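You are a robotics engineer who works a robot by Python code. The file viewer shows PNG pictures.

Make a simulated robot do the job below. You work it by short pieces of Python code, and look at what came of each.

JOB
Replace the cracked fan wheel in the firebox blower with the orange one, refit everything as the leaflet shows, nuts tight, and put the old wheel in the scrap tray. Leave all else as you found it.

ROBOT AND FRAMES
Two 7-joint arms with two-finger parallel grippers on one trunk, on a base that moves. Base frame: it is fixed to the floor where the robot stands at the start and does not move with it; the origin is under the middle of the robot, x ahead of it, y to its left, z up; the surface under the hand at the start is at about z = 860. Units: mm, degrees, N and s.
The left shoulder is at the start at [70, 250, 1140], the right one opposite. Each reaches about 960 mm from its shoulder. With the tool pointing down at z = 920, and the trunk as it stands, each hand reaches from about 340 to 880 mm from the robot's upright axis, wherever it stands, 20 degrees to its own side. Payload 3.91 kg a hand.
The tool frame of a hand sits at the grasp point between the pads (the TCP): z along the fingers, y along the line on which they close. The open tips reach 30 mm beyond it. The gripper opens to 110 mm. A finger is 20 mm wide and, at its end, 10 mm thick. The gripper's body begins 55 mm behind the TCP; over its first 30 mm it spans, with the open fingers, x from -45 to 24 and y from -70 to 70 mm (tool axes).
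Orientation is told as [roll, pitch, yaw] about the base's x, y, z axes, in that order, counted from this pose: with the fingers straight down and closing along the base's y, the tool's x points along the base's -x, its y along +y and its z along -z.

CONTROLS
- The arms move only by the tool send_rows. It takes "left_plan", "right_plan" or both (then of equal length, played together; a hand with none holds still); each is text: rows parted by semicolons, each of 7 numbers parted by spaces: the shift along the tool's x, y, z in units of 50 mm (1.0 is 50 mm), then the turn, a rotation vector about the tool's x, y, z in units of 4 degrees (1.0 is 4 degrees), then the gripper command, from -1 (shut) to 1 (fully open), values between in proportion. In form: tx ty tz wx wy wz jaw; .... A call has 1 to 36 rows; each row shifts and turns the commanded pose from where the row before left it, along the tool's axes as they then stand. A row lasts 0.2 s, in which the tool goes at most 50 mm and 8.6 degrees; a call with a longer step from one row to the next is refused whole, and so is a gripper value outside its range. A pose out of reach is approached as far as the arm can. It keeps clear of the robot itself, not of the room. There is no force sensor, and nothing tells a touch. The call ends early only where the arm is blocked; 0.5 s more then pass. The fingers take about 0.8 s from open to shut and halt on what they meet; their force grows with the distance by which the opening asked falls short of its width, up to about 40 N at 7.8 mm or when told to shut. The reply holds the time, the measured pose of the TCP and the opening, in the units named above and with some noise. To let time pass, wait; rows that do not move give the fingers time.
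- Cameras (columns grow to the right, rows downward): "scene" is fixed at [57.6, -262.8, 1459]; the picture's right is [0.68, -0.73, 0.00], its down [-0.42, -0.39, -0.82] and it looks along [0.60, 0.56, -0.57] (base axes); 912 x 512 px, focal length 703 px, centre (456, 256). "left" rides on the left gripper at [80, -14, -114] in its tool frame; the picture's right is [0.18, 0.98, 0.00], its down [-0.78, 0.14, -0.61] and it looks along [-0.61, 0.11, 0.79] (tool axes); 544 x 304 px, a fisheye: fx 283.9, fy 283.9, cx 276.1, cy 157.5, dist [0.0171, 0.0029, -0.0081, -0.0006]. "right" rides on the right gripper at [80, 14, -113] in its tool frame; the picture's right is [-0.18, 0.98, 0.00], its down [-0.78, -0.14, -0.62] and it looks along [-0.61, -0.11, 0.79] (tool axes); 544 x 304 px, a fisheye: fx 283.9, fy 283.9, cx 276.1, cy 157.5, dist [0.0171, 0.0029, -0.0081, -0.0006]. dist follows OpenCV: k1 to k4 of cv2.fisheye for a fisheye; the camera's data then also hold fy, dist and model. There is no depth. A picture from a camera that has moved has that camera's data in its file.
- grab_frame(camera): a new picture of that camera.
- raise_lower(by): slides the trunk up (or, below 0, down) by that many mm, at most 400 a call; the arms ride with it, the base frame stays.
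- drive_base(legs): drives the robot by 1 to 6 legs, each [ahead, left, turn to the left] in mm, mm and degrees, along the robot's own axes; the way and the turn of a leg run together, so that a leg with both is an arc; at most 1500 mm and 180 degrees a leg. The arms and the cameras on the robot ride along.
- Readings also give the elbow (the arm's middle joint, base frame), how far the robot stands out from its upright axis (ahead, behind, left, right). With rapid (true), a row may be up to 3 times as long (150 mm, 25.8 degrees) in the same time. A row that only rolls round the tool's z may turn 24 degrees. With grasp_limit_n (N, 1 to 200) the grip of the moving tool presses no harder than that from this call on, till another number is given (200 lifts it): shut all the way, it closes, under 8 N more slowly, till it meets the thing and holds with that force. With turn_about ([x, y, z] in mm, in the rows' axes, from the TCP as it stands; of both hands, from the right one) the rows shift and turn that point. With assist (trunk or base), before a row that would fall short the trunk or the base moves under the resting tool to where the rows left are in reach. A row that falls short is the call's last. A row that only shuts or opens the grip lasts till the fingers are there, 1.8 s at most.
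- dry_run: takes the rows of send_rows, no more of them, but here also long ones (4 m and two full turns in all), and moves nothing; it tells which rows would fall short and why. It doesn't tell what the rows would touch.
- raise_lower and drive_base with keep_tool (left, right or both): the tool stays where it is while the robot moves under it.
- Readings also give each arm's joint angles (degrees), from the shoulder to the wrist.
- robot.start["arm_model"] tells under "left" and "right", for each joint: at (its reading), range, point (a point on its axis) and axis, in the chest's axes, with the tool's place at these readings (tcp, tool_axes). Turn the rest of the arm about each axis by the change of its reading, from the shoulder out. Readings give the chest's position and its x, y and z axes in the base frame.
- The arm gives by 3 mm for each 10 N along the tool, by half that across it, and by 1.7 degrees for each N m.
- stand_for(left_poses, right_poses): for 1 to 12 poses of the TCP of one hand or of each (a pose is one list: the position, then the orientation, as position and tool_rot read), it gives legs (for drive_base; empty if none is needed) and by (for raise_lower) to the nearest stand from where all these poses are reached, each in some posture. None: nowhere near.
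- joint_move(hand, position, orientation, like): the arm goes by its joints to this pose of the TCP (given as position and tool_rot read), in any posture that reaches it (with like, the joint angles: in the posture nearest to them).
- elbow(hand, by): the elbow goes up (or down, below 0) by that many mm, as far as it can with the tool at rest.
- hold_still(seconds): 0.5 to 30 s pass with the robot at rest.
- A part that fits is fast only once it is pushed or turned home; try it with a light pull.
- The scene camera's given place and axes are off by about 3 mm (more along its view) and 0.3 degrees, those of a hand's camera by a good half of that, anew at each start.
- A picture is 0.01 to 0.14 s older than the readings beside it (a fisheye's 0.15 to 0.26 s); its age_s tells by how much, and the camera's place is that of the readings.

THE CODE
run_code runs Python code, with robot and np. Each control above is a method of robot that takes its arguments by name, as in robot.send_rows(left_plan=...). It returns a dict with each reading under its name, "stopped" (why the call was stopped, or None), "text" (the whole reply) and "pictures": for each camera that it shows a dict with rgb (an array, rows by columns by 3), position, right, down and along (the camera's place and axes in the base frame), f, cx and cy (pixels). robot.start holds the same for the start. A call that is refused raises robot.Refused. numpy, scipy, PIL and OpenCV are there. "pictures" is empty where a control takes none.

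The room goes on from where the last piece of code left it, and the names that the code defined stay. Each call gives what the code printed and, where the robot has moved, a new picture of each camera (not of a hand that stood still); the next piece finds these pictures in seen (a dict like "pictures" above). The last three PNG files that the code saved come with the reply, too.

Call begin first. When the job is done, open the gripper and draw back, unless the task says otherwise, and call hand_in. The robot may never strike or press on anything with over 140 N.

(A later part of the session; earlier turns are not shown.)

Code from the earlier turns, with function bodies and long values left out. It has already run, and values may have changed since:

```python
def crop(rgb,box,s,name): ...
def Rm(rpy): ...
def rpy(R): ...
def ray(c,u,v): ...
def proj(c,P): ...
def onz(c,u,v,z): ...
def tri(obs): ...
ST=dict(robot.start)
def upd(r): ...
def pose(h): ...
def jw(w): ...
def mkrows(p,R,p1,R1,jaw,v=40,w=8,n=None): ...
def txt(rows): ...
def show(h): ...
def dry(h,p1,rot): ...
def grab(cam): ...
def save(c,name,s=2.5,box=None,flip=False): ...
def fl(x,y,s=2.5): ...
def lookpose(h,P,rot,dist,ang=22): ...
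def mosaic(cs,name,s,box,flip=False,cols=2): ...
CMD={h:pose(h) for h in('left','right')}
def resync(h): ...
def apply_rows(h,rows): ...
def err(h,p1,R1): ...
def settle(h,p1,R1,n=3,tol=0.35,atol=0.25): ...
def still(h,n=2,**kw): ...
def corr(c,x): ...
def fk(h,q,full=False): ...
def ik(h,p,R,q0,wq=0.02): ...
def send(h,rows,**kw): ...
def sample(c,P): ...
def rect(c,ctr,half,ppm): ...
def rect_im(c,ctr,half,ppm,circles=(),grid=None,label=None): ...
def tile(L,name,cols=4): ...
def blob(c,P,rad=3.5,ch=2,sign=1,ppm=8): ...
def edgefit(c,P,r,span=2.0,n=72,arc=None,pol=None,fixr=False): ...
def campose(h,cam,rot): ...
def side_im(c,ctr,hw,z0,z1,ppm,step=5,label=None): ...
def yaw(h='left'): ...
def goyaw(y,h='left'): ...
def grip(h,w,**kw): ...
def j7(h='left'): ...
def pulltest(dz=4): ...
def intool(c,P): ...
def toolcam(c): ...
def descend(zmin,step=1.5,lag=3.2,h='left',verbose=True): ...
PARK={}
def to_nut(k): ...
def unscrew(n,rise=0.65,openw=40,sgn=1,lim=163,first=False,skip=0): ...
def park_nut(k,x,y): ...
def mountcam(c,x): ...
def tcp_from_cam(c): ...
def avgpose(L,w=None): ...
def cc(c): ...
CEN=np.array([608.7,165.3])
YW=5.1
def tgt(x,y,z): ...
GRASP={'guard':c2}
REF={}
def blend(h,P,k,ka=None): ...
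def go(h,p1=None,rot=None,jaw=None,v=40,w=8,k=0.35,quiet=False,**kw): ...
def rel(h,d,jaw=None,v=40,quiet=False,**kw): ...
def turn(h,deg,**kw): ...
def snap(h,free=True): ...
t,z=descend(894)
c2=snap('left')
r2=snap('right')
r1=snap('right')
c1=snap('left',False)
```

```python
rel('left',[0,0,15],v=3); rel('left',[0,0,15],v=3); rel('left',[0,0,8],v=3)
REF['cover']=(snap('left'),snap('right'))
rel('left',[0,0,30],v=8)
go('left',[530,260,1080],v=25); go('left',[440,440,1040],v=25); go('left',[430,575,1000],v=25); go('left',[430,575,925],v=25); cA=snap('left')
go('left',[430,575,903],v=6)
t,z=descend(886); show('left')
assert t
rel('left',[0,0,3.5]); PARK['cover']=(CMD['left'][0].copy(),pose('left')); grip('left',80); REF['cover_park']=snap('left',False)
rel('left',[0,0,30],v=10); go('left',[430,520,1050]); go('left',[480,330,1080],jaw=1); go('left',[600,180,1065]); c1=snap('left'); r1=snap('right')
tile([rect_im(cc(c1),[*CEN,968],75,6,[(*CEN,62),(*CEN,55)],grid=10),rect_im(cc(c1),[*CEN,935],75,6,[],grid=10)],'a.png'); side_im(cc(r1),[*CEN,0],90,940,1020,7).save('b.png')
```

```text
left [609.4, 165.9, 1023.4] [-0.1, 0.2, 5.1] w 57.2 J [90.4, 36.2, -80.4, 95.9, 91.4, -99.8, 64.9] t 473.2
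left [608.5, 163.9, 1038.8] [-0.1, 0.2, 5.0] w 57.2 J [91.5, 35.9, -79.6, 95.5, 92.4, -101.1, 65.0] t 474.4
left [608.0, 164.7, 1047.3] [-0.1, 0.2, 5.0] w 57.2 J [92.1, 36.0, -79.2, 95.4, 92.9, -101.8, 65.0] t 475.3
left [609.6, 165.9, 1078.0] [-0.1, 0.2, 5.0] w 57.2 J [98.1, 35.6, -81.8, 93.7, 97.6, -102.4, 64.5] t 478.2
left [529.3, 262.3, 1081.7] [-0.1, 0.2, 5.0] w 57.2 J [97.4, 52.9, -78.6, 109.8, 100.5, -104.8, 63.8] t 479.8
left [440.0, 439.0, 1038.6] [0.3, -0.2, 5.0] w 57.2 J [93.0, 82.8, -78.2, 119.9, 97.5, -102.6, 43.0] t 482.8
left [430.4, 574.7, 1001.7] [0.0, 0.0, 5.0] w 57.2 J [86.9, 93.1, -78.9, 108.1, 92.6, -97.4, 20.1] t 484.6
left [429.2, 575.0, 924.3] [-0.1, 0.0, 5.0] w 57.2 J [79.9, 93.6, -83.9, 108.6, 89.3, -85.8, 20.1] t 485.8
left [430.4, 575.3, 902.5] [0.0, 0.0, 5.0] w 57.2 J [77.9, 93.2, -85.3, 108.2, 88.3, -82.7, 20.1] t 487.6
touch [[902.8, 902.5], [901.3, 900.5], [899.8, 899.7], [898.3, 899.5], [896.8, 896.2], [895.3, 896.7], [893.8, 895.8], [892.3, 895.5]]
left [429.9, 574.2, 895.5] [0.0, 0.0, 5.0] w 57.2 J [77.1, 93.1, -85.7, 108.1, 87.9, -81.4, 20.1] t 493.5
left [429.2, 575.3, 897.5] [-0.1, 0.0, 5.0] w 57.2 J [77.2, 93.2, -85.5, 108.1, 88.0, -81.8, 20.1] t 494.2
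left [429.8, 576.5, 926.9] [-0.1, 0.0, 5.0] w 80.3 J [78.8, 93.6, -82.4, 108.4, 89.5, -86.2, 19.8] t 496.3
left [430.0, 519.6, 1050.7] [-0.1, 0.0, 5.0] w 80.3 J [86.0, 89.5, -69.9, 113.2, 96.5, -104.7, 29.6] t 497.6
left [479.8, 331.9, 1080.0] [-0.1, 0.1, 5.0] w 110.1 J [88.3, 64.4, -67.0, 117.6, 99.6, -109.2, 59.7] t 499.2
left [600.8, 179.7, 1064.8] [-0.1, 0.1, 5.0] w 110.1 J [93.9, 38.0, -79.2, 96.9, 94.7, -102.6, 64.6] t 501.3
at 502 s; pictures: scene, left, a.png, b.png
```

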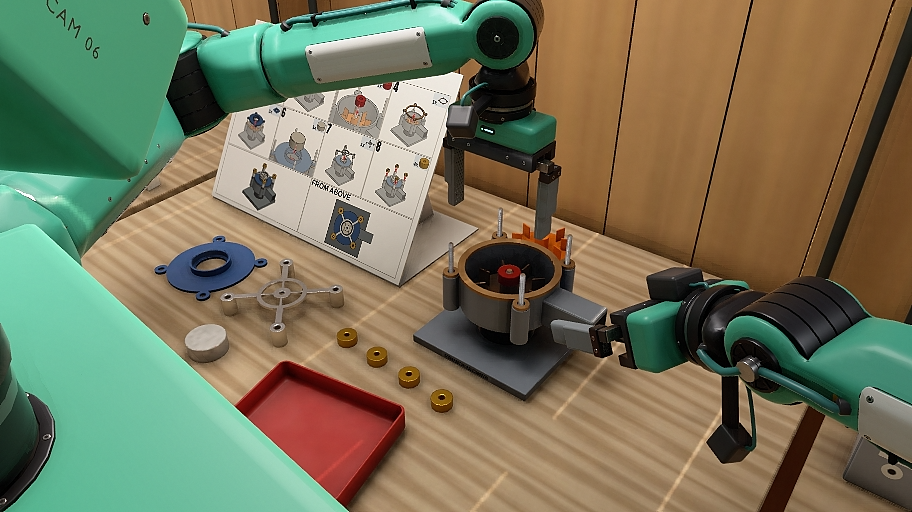

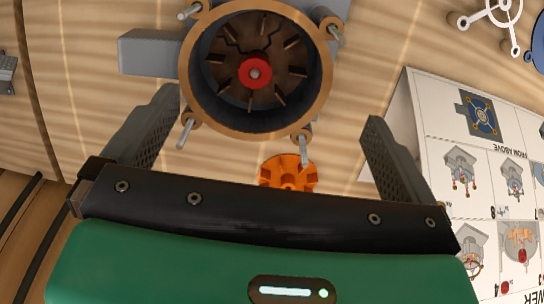

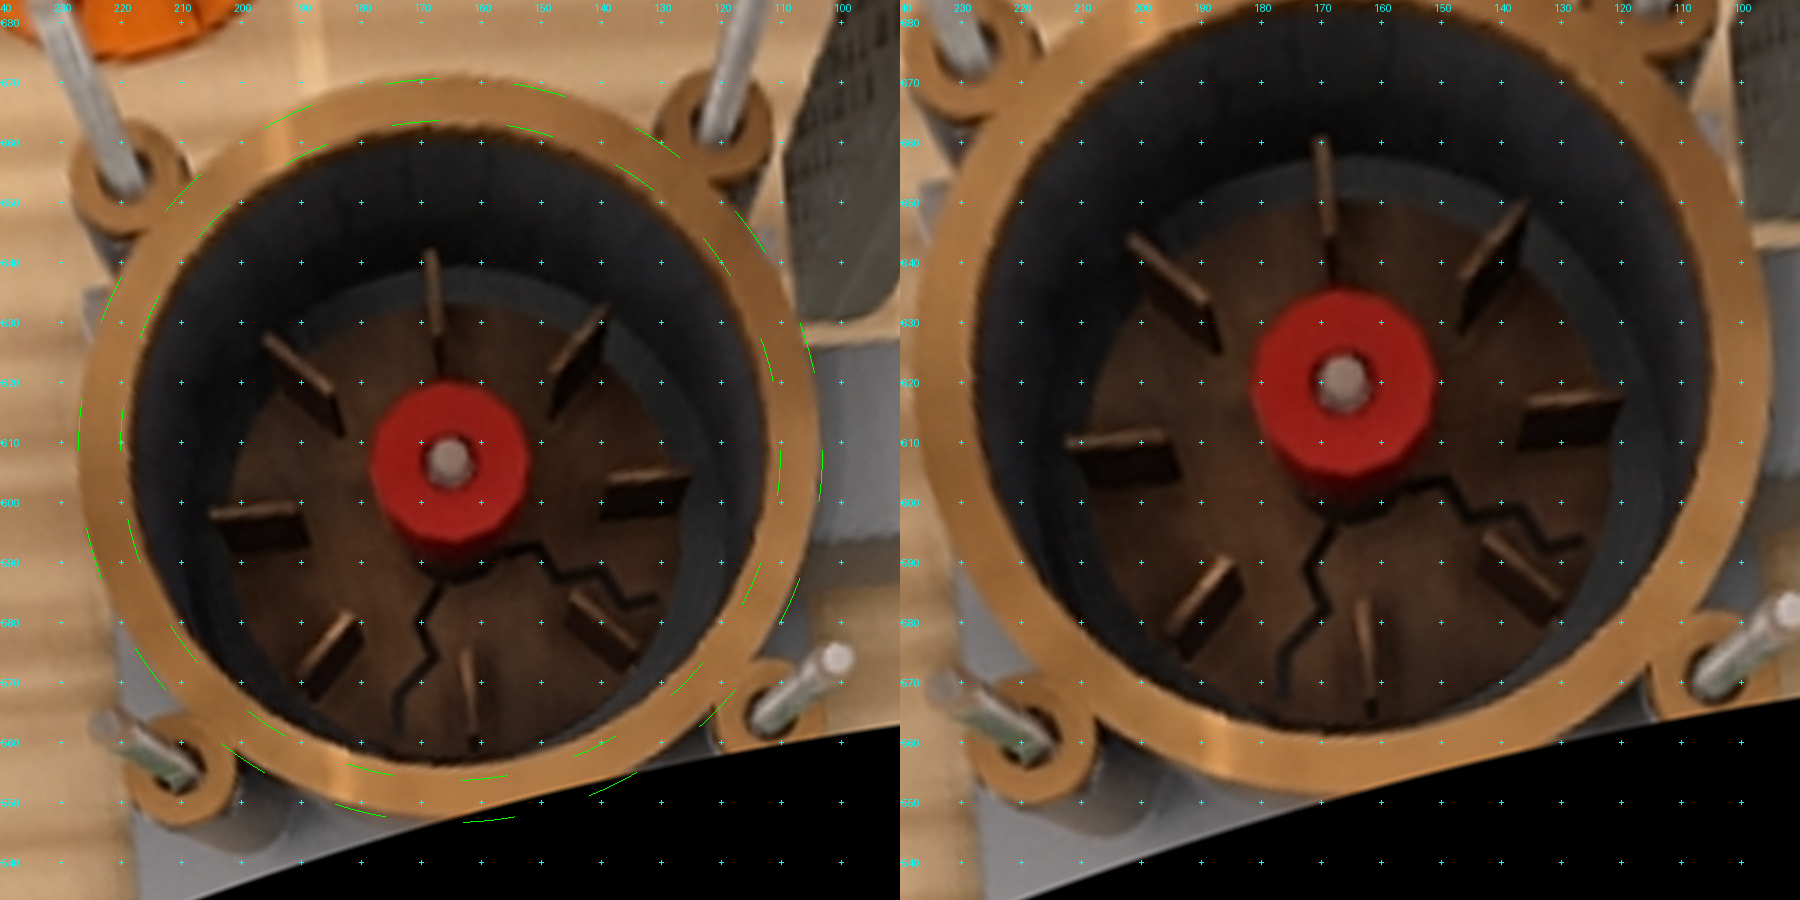

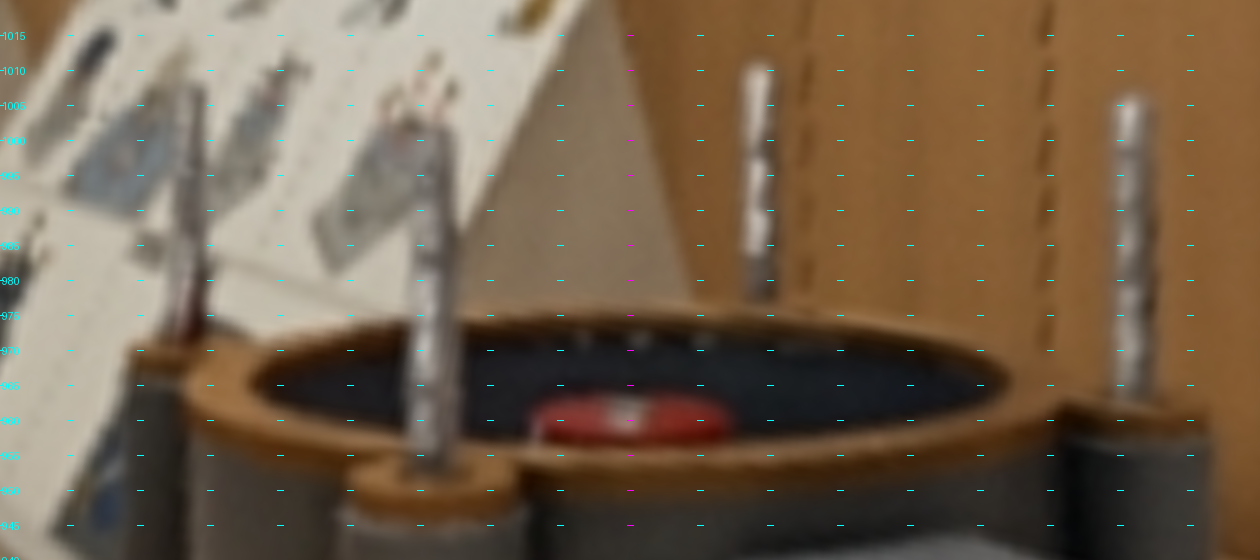

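```python
print(edgefit(cc(c1),[*CEN,968],62,2,arc=(-130,130)),edgefit(cc(c1),[*CEN,968],53.5,2,arc=(90,270)))
go('left',[*CEN,1035],jaw=jw(68)); c=snap('left'); print(edgefit(cc(c),[*CEN,960.5],14,2,arc=(-100,100)))
go('left',[*CEN,1005],v=10); c=snap('left'); print(edgefit(cc(c),[*CEN,960.5],14,2,arc=(-100,100)))
go('left',[*CEN,987],v=6); c2=snap('left'); print(edgefit(cc(c2),[*CEN,960.5],14,2,arc=(-100,100)))
for w in (78,82,86):
    grip('left',w); still('left'); print(w,ST['left_gripper_width'],ST['left_position'])
c3=snap('left',False); r3=snap('right')
tile([rect_im(cc(c),[*CEN,968],75,6,[(*CEN,62),(*CEN,53.5)],grid=10) for c in (c2,c3)],'a.png'); side_im(cc(r3),[*CEN,0],90,940,1020,7).save('b.png')
```

```text
(array([609.53, 165.63, 968.  ]), np.float64(61.845919642787464), 0.8888888888888888) (array([609.27, 165.6 , 968.  ]), np.float64(53.303688393514435), 0.9861111111111112)
left [608.2, 165.8, 1033.6] [0.1, -0.1, 5.1] w 75.0 J [92.0, 36.1, -80.2, 95.7, 92.5, -100.7, 65.1] t 503.5
(array([609.52, 165.18, 960.5 ]), np.float64(13.484286165199519), 0.9722222222222222)
left [609.0, 166.4, 1004.8] [0.0, 0.0, 5.1] w 68.2 J [89.5, 36.4, -81.0, 96.3, 90.3, -98.6, 64.9] t 505.2
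(array([609.21, 165.2 , 960.5 ]), np.float64(13.630930597569312), 0.9305555555555556)
left [608.0, 165.2, 986.5] [0.1, 0.0, 5.1] w 68.2 J [87.9, 36.6, -81.5, 96.8, 89.0, -97.3, 65.1] t 506.6
(array([609.2 , 164.65, 960.5 ]), np.float64(13.566164292901), 0.9861111111111112)
78 78.0 [607.8, 165.2, 986.9]
82 82.3 [606.8, 165.0, 986.3]
86 85.6 [606.5, 165.0, 986.3]
at 512 s; pictures: scene, left, a.png, b.png
```

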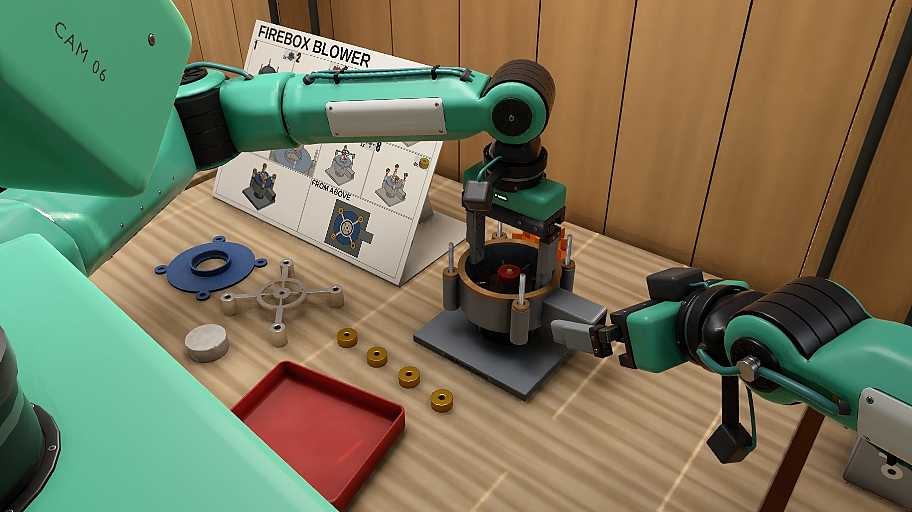

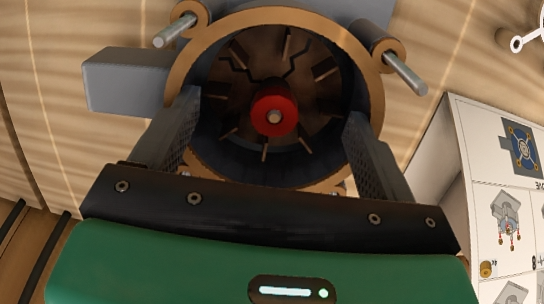

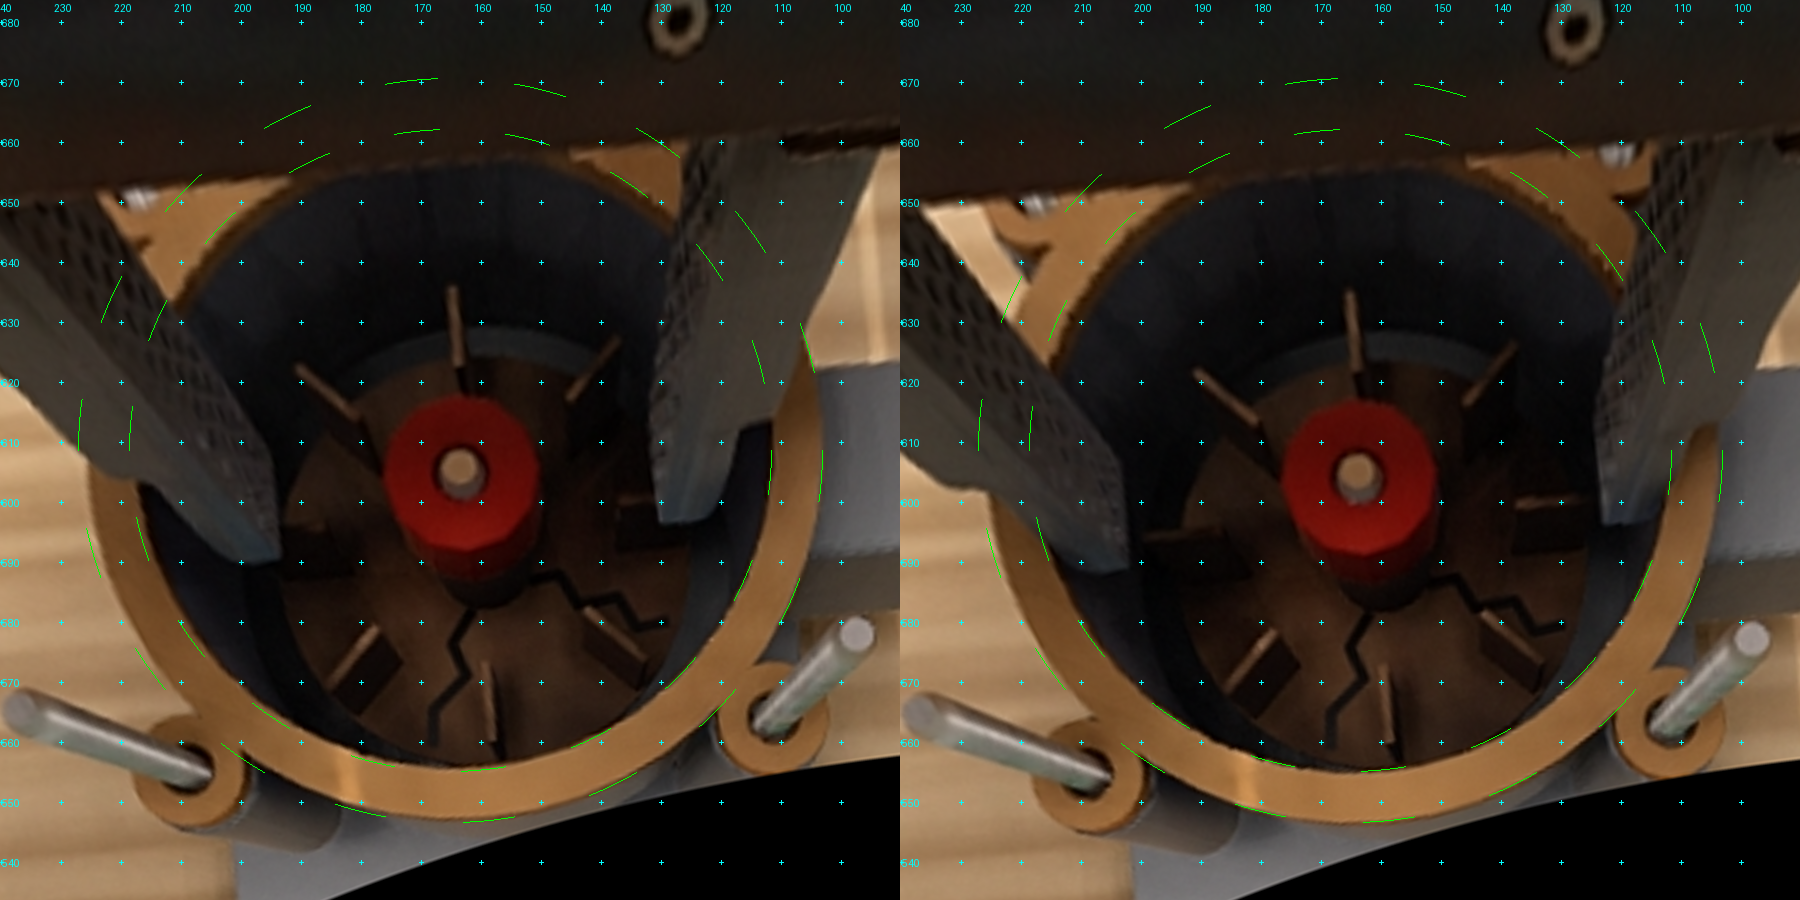

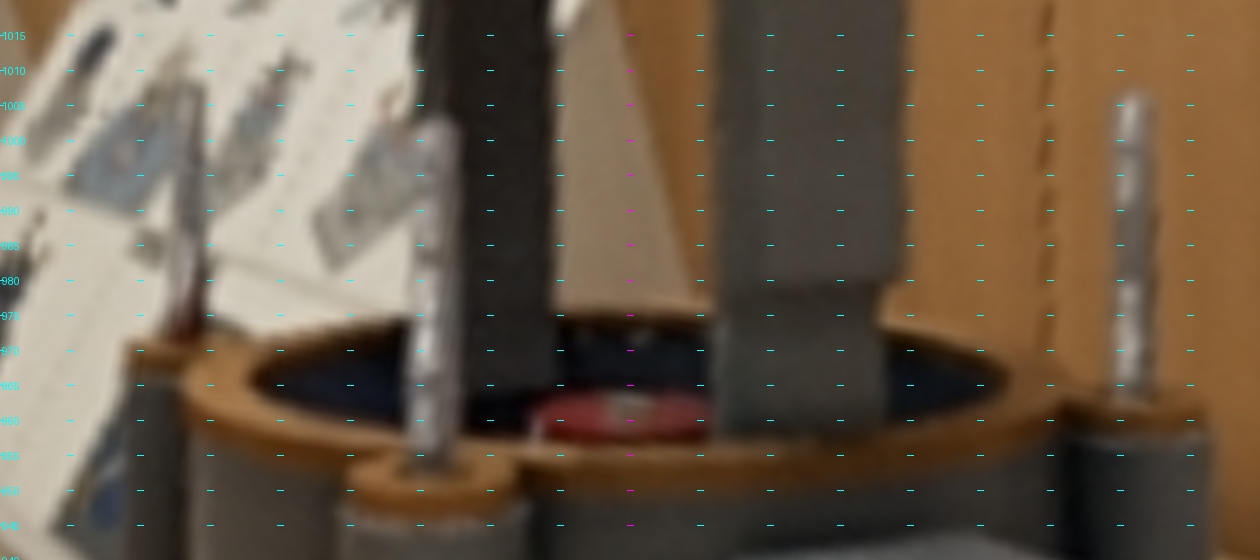

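```python
rel('left',[1.2,0,0]); grip('left',90); still('left'); show('left'); GRASP['gasket']=snap('left',False)
rel('left',[0,0,6],v=2); r3=snap('right'); c3=snap('left',False)
side_im(cc(r3),[*CEN,0],90,940,1020,7).save('b.png')
```

```text
left [608.3, 163.9, 985.9] [0.2, 0.3, 5.1] w 85.6 J [88.0, 36.5, -81.5, 96.4, 89.1, -97.5, 64.8] t 512.2
left [608.4, 164.0, 986.0] [0.2, 0.4, 5.0] w 86.8 J [87.9, 36.4, -81.5, 96.2, 89.2, -97.6, 64.7] t 513.0
left [609.9, 165.4, 991.6] [0.2, 0.3, 5.0] w 86.9 J [88.3, 36.3, -81.2, 96.1, 89.6, -98.0, 64.7] t 514.4
at 515 s; pictures: scene, left, b.png
```

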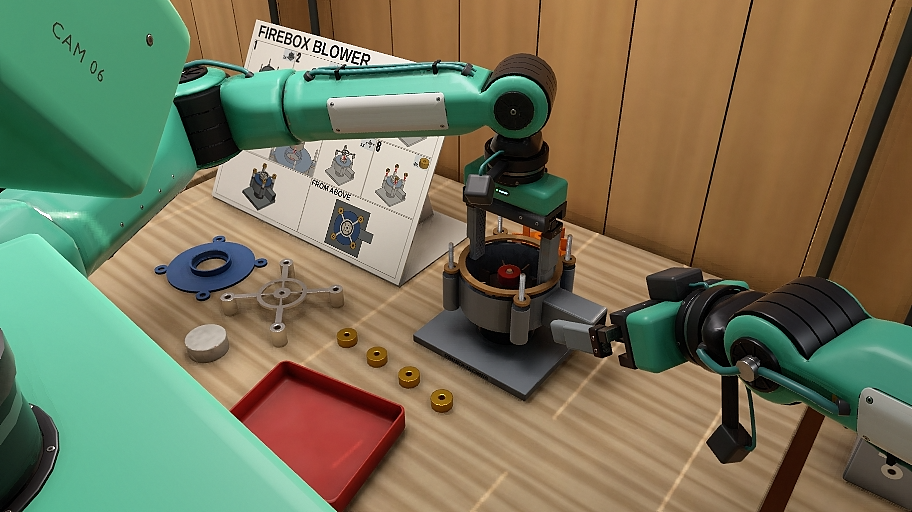

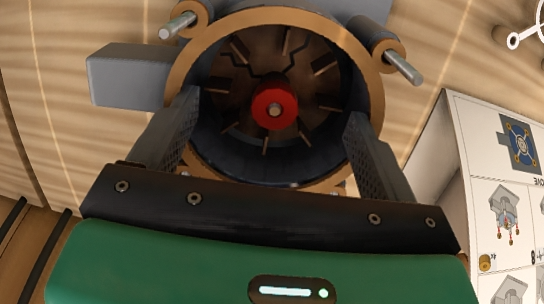

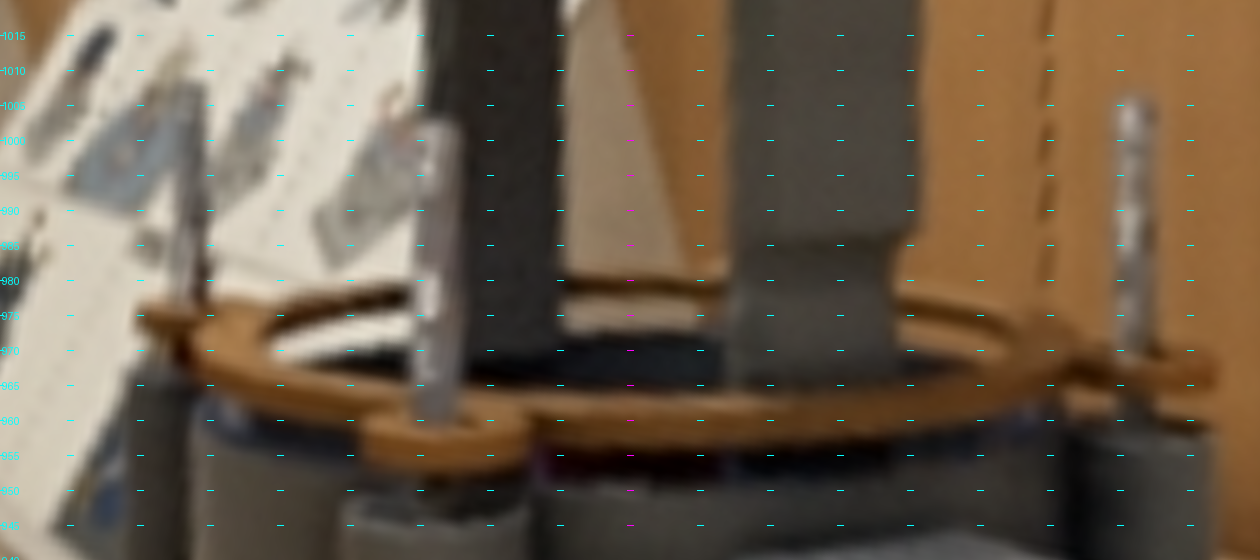

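```python
rel('left',[-1.2,0,0]); rel('left',[0,0,15],v=3); c1=snap('left'); rel('left',[0,0,15],v=3); rel('left',[0,0,12],v=3)
REF['gasket']=(snap('left'),snap('right'))
side_im(cc(REF['gasket'][1]),[*CEN,0],90,950,1030,7).save('b.png')
tile([rect_im(toolcam(c),[0,0,-18],75,6,[(0,0,62),(0,0,53.5)],grid=10) for c in (GRASP['gasket'],REF['gasket'][0])],'a.png')
```

```text
left [609.6, 165.9, 993.1] [0.1, 0.3, 5.1] w 86.9 J [88.3, 36.5, -81.1, 96.5, 89.5, -98.0, 64.9] t 516.4
left [609.0, 164.8, 1008.0] [0.1, 0.3, 5.1] w 86.9 J [89.4, 36.4, -80.3, 96.2, 90.5, -99.4, 64.9] t 517.8
left [609.2, 165.8, 1024.5] [0.1, 0.3, 5.1] w 86.9 J [90.6, 36.1, -79.7, 95.8, 91.6, -100.6, 65.0] t 520.1
left [607.9, 164.4, 1036.3] [0.0, 0.3, 5.1] w 86.9 J [91.4, 36.0, -79.1, 95.7, 92.3, -101.5, 65.1] t 521.5
at 523 s; pictures: scene, left, b.png, a.png
```

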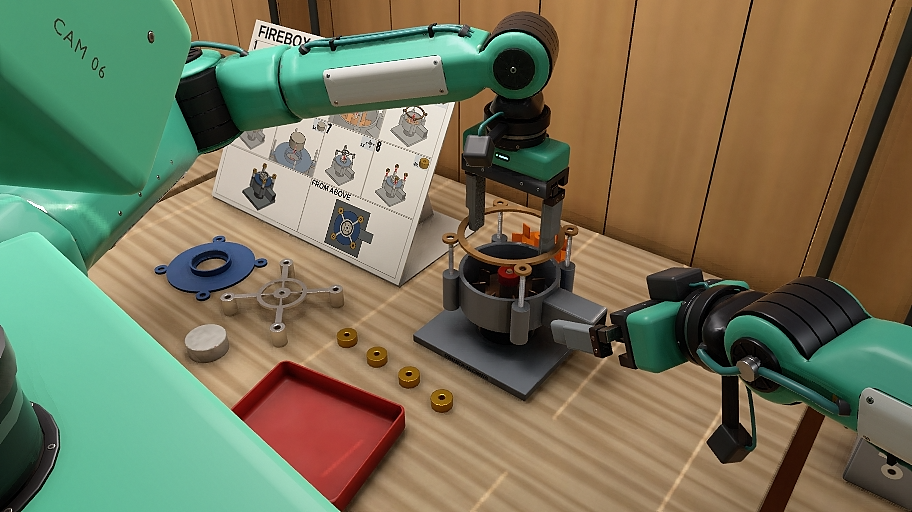

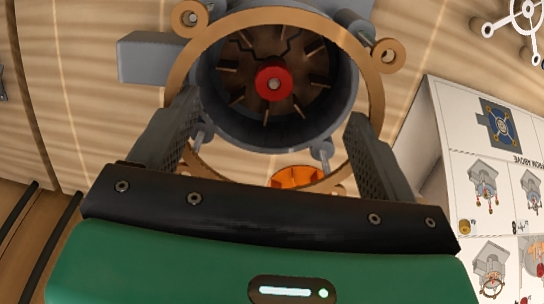

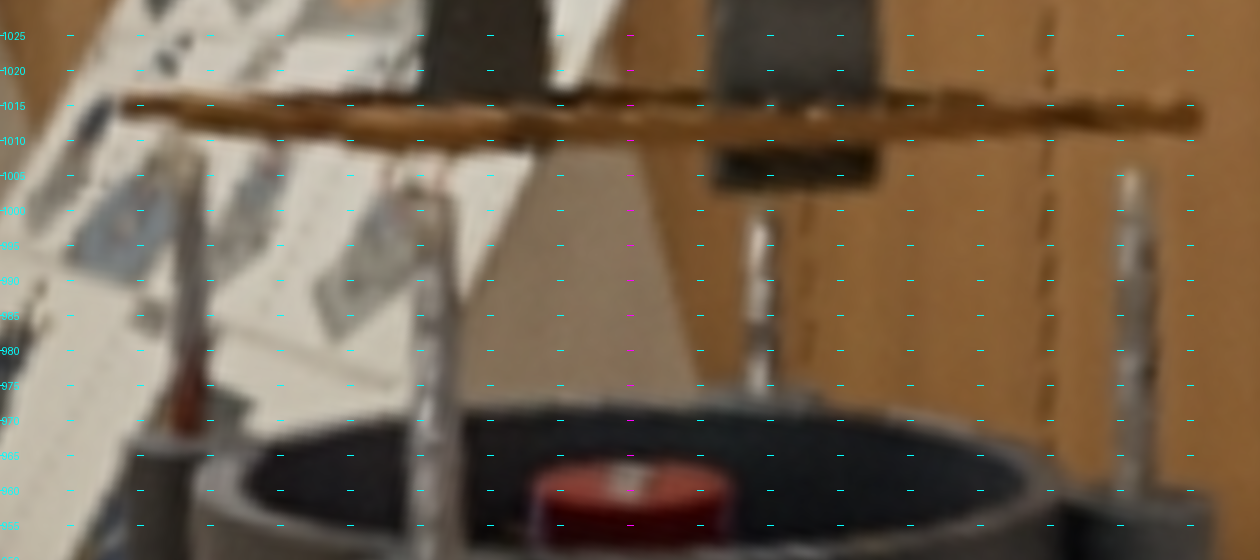

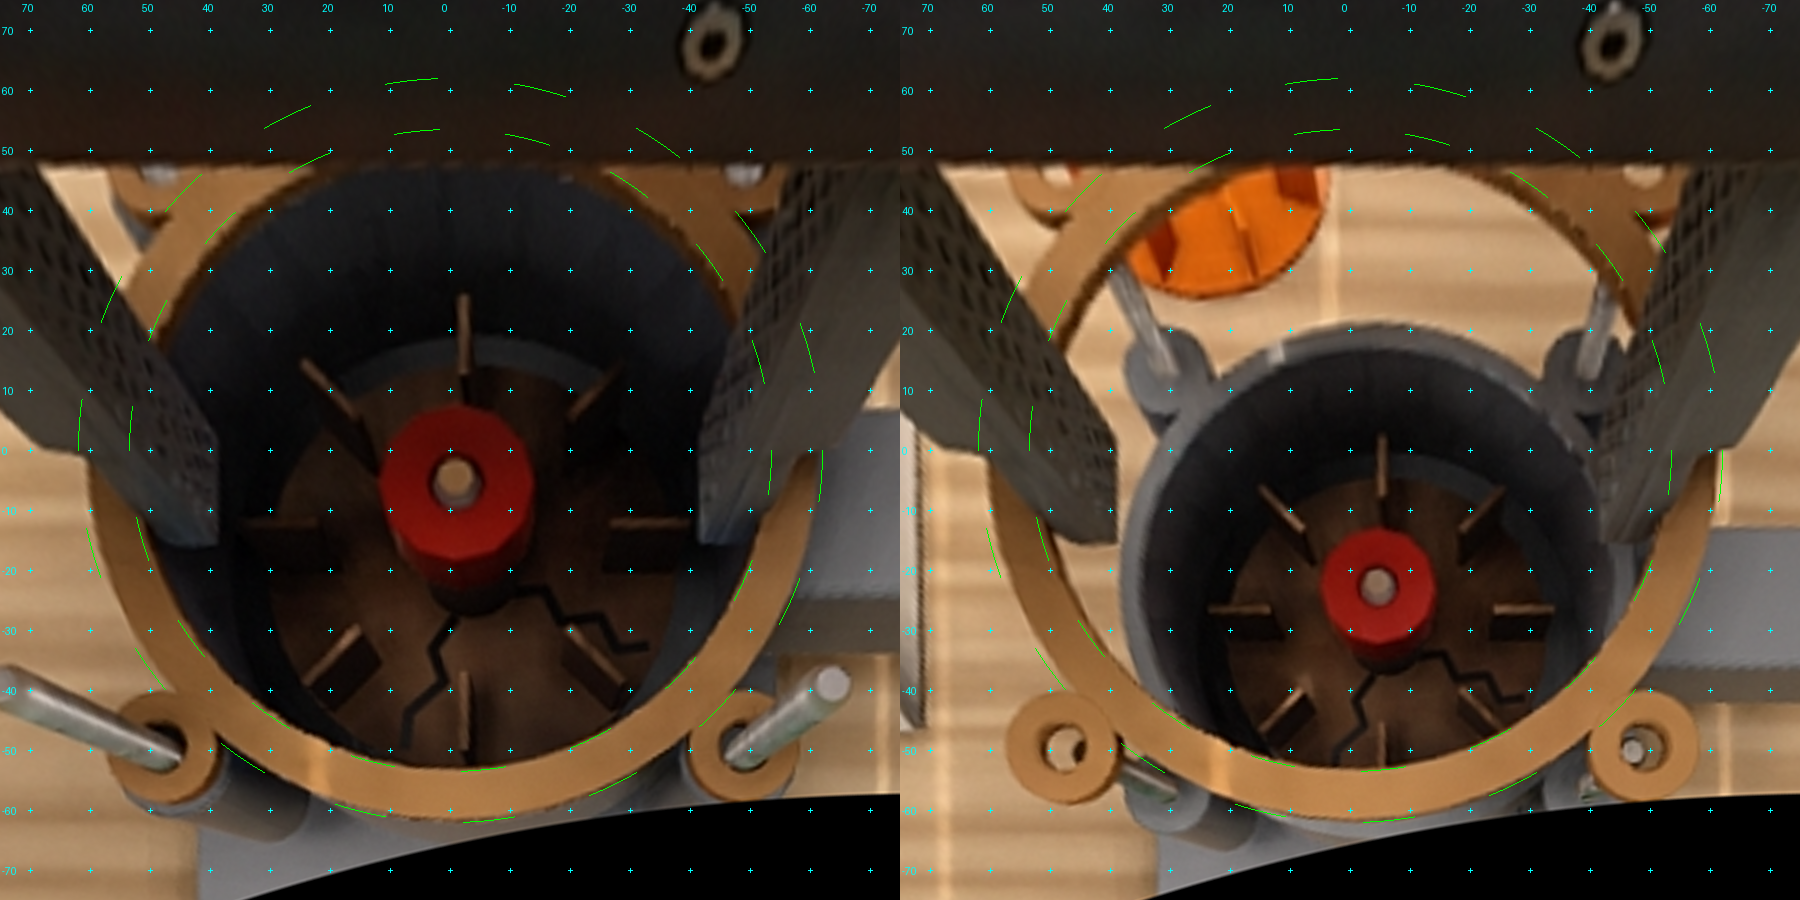

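```python
rel('left',[0,0,30],v=8); go('left',[530,260,1070],v=20); go('left',[448.5,420,1020],v=20); go('left',[448.5,420,950],v=20); c=snap('left')
G=edgefit(cc(c),[448.5,420,885.5],33,2.5); print(G)
gx,gy=G[0][:2]
go('left',[gx,gy,925],v=8); c1=snap('left'); print(edgefit(cc(c1),[448.5,420,885.5],33,2.5))
go('left',[gx,gy,913],v=4); c2=snap('left'); 
tile([rect_im(cc(c),[gx,gy,885.5],75,6,[(gx,gy,33)],grid=10) for c in (c1,c2)],'a.png')
```

```text
left [607.4, 164.8, 1065.0] [0.0, 0.3, 5.1] w 86.9 J [95.1, 35.5, -79.3, 94.4, 95.3, -103.3, 64.9] t 523.7
left [528.7, 261.8, 1070.8] [0.0, 0.3, 5.0] w 86.9 J [94.2, 52.9, -76.4, 110.7, 98.6, -104.9, 64.3] t 525.7
left [447.6, 420.1, 1020.2] [0.2, -0.2, 5.0] w 86.9 J [86.6, 80.3, -74.6, 120.8, 95.3, -100.6, 45.9] t 528.8
left [448.1, 421.8, 951.6] [0.3, -0.1, 5.1] w 86.9 J [79.3, 81.2, -78.1, 121.7, 88.9, -91.9, 45.3] t 530.1
(array([447.21, 419.52, 885.5 ]), np.float64(33.04802292367549), 0.7083333333333334)
left [447.0, 418.4, 926.6] [0.2, -0.2, 5.1] w 86.9 J [76.7, 81.3, -79.4, 121.9, 86.5, -88.8, 45.6] t 531.8
(array([446.81, 419.21, 885.5 ]), np.float64(32.99539916369628), 0.5833333333333334)
left [447.4, 419.8, 913.0] [-0.2, 0.2, 5.1] w 86.9 J [75.4, 81.1, -80.1, 121.4, 86.0, -87.3, 45.2] t 533.4
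at 534 s; pictures: scene, left, a.png
```

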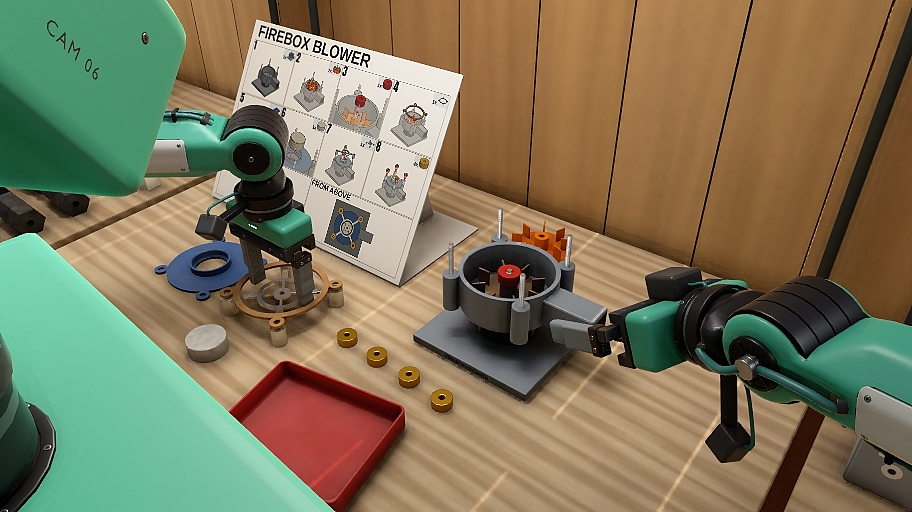

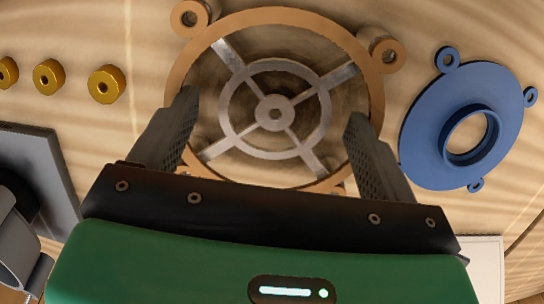

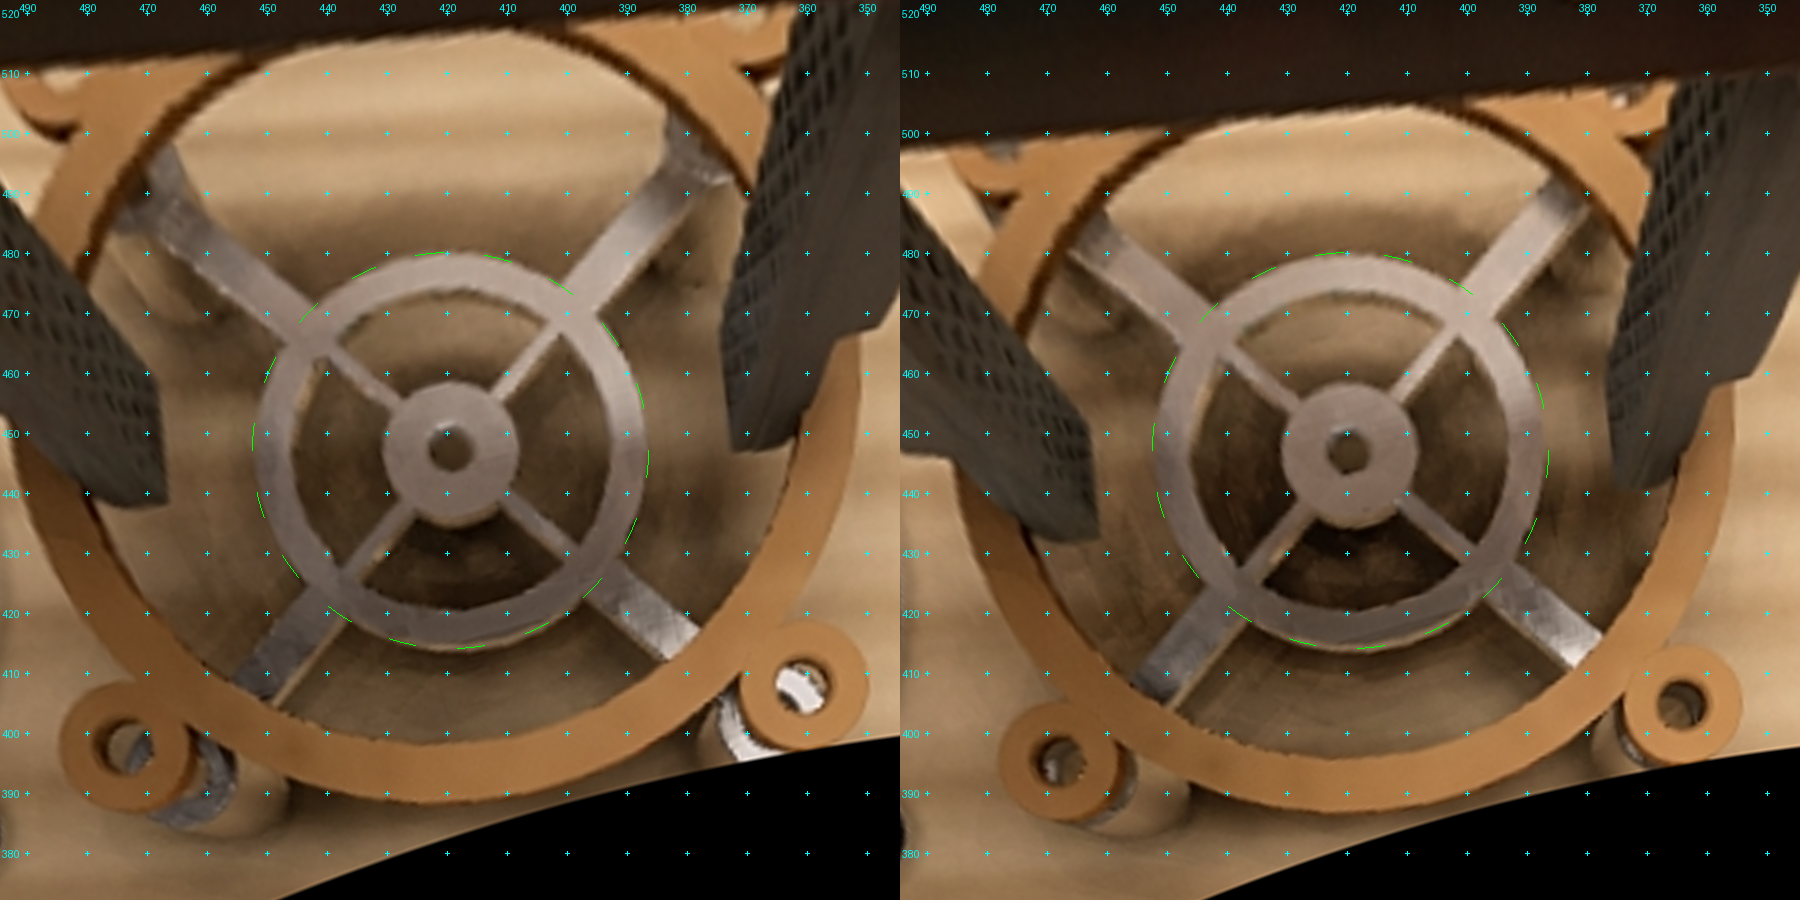

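```python
rel('left',[0.3,0,-4],v=2); PARK['gasket']=(CMD['left'][0].copy(),pose('left')); c1=snap('left',False); grip('left',72); still('left'); REF['gasket_park']=snap('left',False)
rel('left',[0,0,30],v=8); go('left',[448,400,1070]); go('left',[560,220,1080],jaw=1)
dry('left',[770,235,1000],[0,0,YW])
tile([rect_im(toolcam(c),[0,0,-19],75,5,[(0,0,62),(0,0,53.5)],grid=10) for c in (c1,REF['gasket_park'])],'a.png')
go('left',[765,215,1075]); c2=snap('left'); rect_im(cc(c2),[790,290,860],130,3.5,grid=20).save('b.png')
```

```text
left [448.8, 420.0, 909.9] [-0.1, 0.2, 5.0] w 86.9 J [75.0, 81.0, -80.3, 121.0, 85.6, -86.9, 45.0] t 534.7
left [447.5, 419.0, 939.5] [0.0, 0.0, 5.1] w 72.1 J [77.1, 81.4, -77.7, 121.8, 87.9, -90.5, 45.3] t 538.2
left [448.5, 399.2, 1070.7] [-0.1, -0.1, 5.0] w 72.1 J [91.2, 76.8, -71.7, 120.1, 100.1, -106.5, 49.8] t 540.0
left [558.5, 219.7, 1080.5] [-0.1, 0.0, 5.0] w 109.9 J [95.4, 45.6, -78.1, 105.2, 97.8, -104.0, 66.0] t 542.2
every row is in reach
left [764.3, 217.0, 1073.3] [-0.1, 0.0, 5.1] w 109.9 J [97.8, 23.6, -84.1, 55.1, 90.7, -101.3, 37.0] t 544.0
at 545 s; pictures: scene, left, a.png, b.png
```

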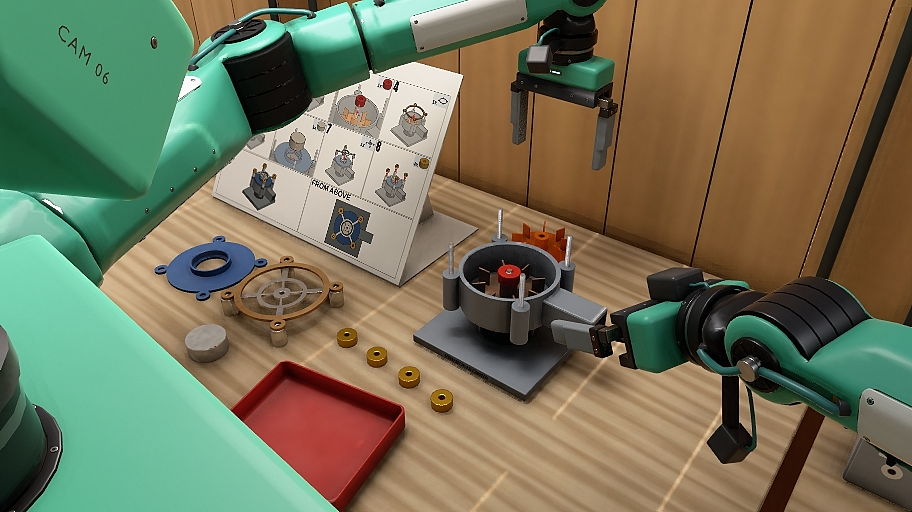

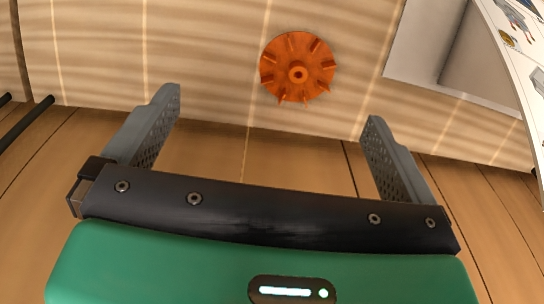

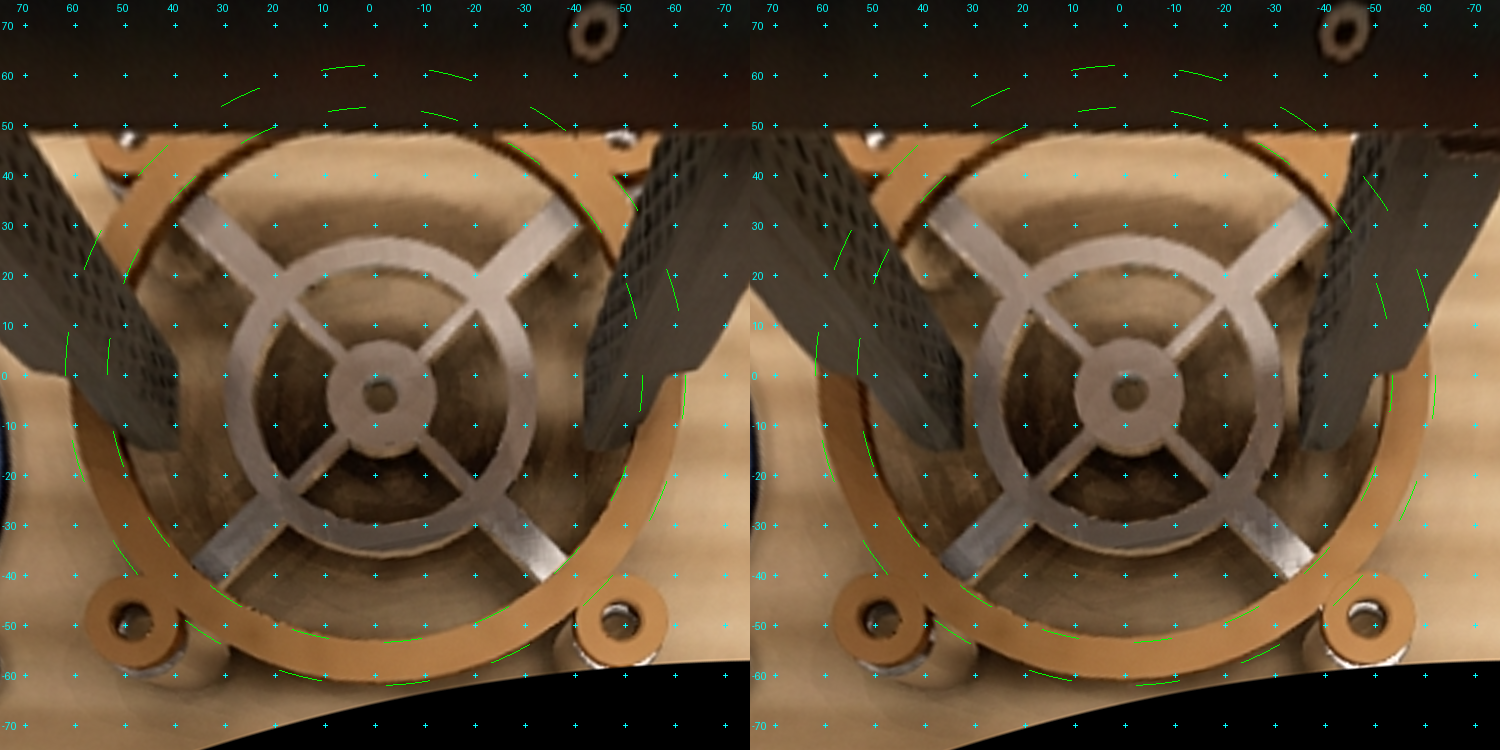

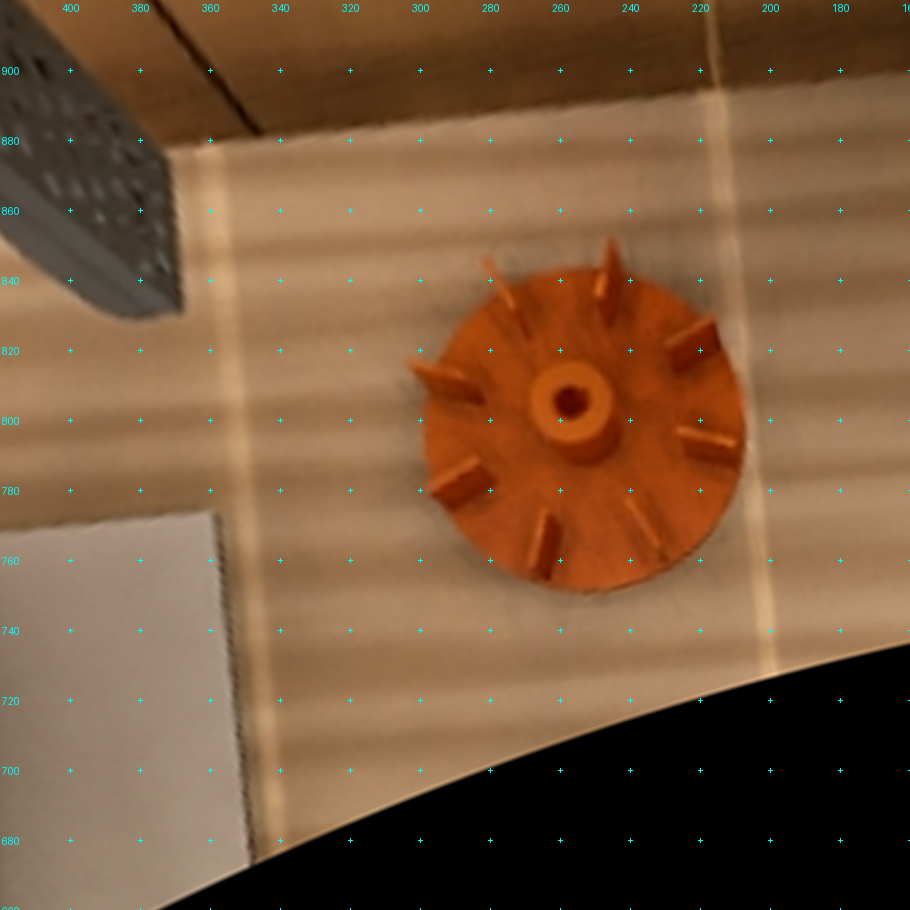

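```python
OW=c2
SH=np.array([609.1,165.1])
go('left',[*SH,1075],jaw=jw(42)); go('left',[*SH,1045]); turn('left',-163-j7()); go('left',[*SH,1020],v=12); c=snap('left')
print(edgefit(cc(c),[*SH,960.5],13.6,2))
go('left',[*SH,995],v=10); c=snap('left'); print(edgefit(cc(c),[*SH,960.5],13.6,2))
go('left',[*SH,979.5],v=5); c1=snap('left'); print(edgefit(cc(c1),[*SH,960.5],13.6,2))
grip('left',0,grasp_limit_n=200); still('left'); show('left'); c2=snap('left',False)
turn('left',44); show('left'); c3=snap('left',False); r3=snap('right')
tile([rect_im(cc(c),[*SH,940],55,5,[],grid=10) for c in (c2,c3)],'a.png'); side_im(cc(r3),[*CEN,0],60,940,1020,7).save('b.png')
```

```text
left [610.5, 165.3, 1074.7] [-0.5, -0.3, 5.0] w 60.7 J [98.8, 35.7, -83.0, 93.6, 97.7, -101.0, 64.2] t 546.0
left [610.8, 166.5, 1046.2] [0.1, -0.1, 5.0] w 41.9 J [96.4, 36.2, -83.9, 94.8, 95.7, -99.3, 64.3] t 546.9
left [609.3, 163.0, 1020.6] [0.0, 0.1, 137.8] w 41.9 J [88.9, 35.8, -78.5, 95.9, 90.1, -100.8, -162.2] t 550.5
(array([609.18, 165.83, 960.5 ]), np.float64(13.413942271915914), 0.7777777777777778)
left [608.3, 164.2, 994.7] [0.1, 0.0, 137.8] w 41.9 J [86.7, 36.3, -79.2, 96.7, 88.2, -98.9, -162.3] t 551.9
(array([609.12, 165.97, 960.5 ]), np.float64(13.601321099680744), 0.8888888888888888)
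left [610.1, 164.1, 979.4] [0.1, 0.0, 137.8] w 41.9 J [85.4, 36.4, -79.8, 96.6, 87.0, -97.7, -162.6] t 553.5
(array([608.98, 165.09, 960.5 ]), np.float64(13.620390796953167), 0.8472222222222222)
left [609.8, 164.2, 979.6] [0.0, 0.0, 137.9] w 26.0 J [85.4, 36.4, -79.7, 96.7, 87.1, -97.8, -162.5] t 555.7
left [609.7, 164.3, 979.8] [-0.1, 0.0, -178.1] w 26.0 J [85.4, 36.4, -79.4, 96.8, 86.9, -98.1, -118.2] t 557.4
at 558 s; pictures: scene, left, a.png, b.png
```

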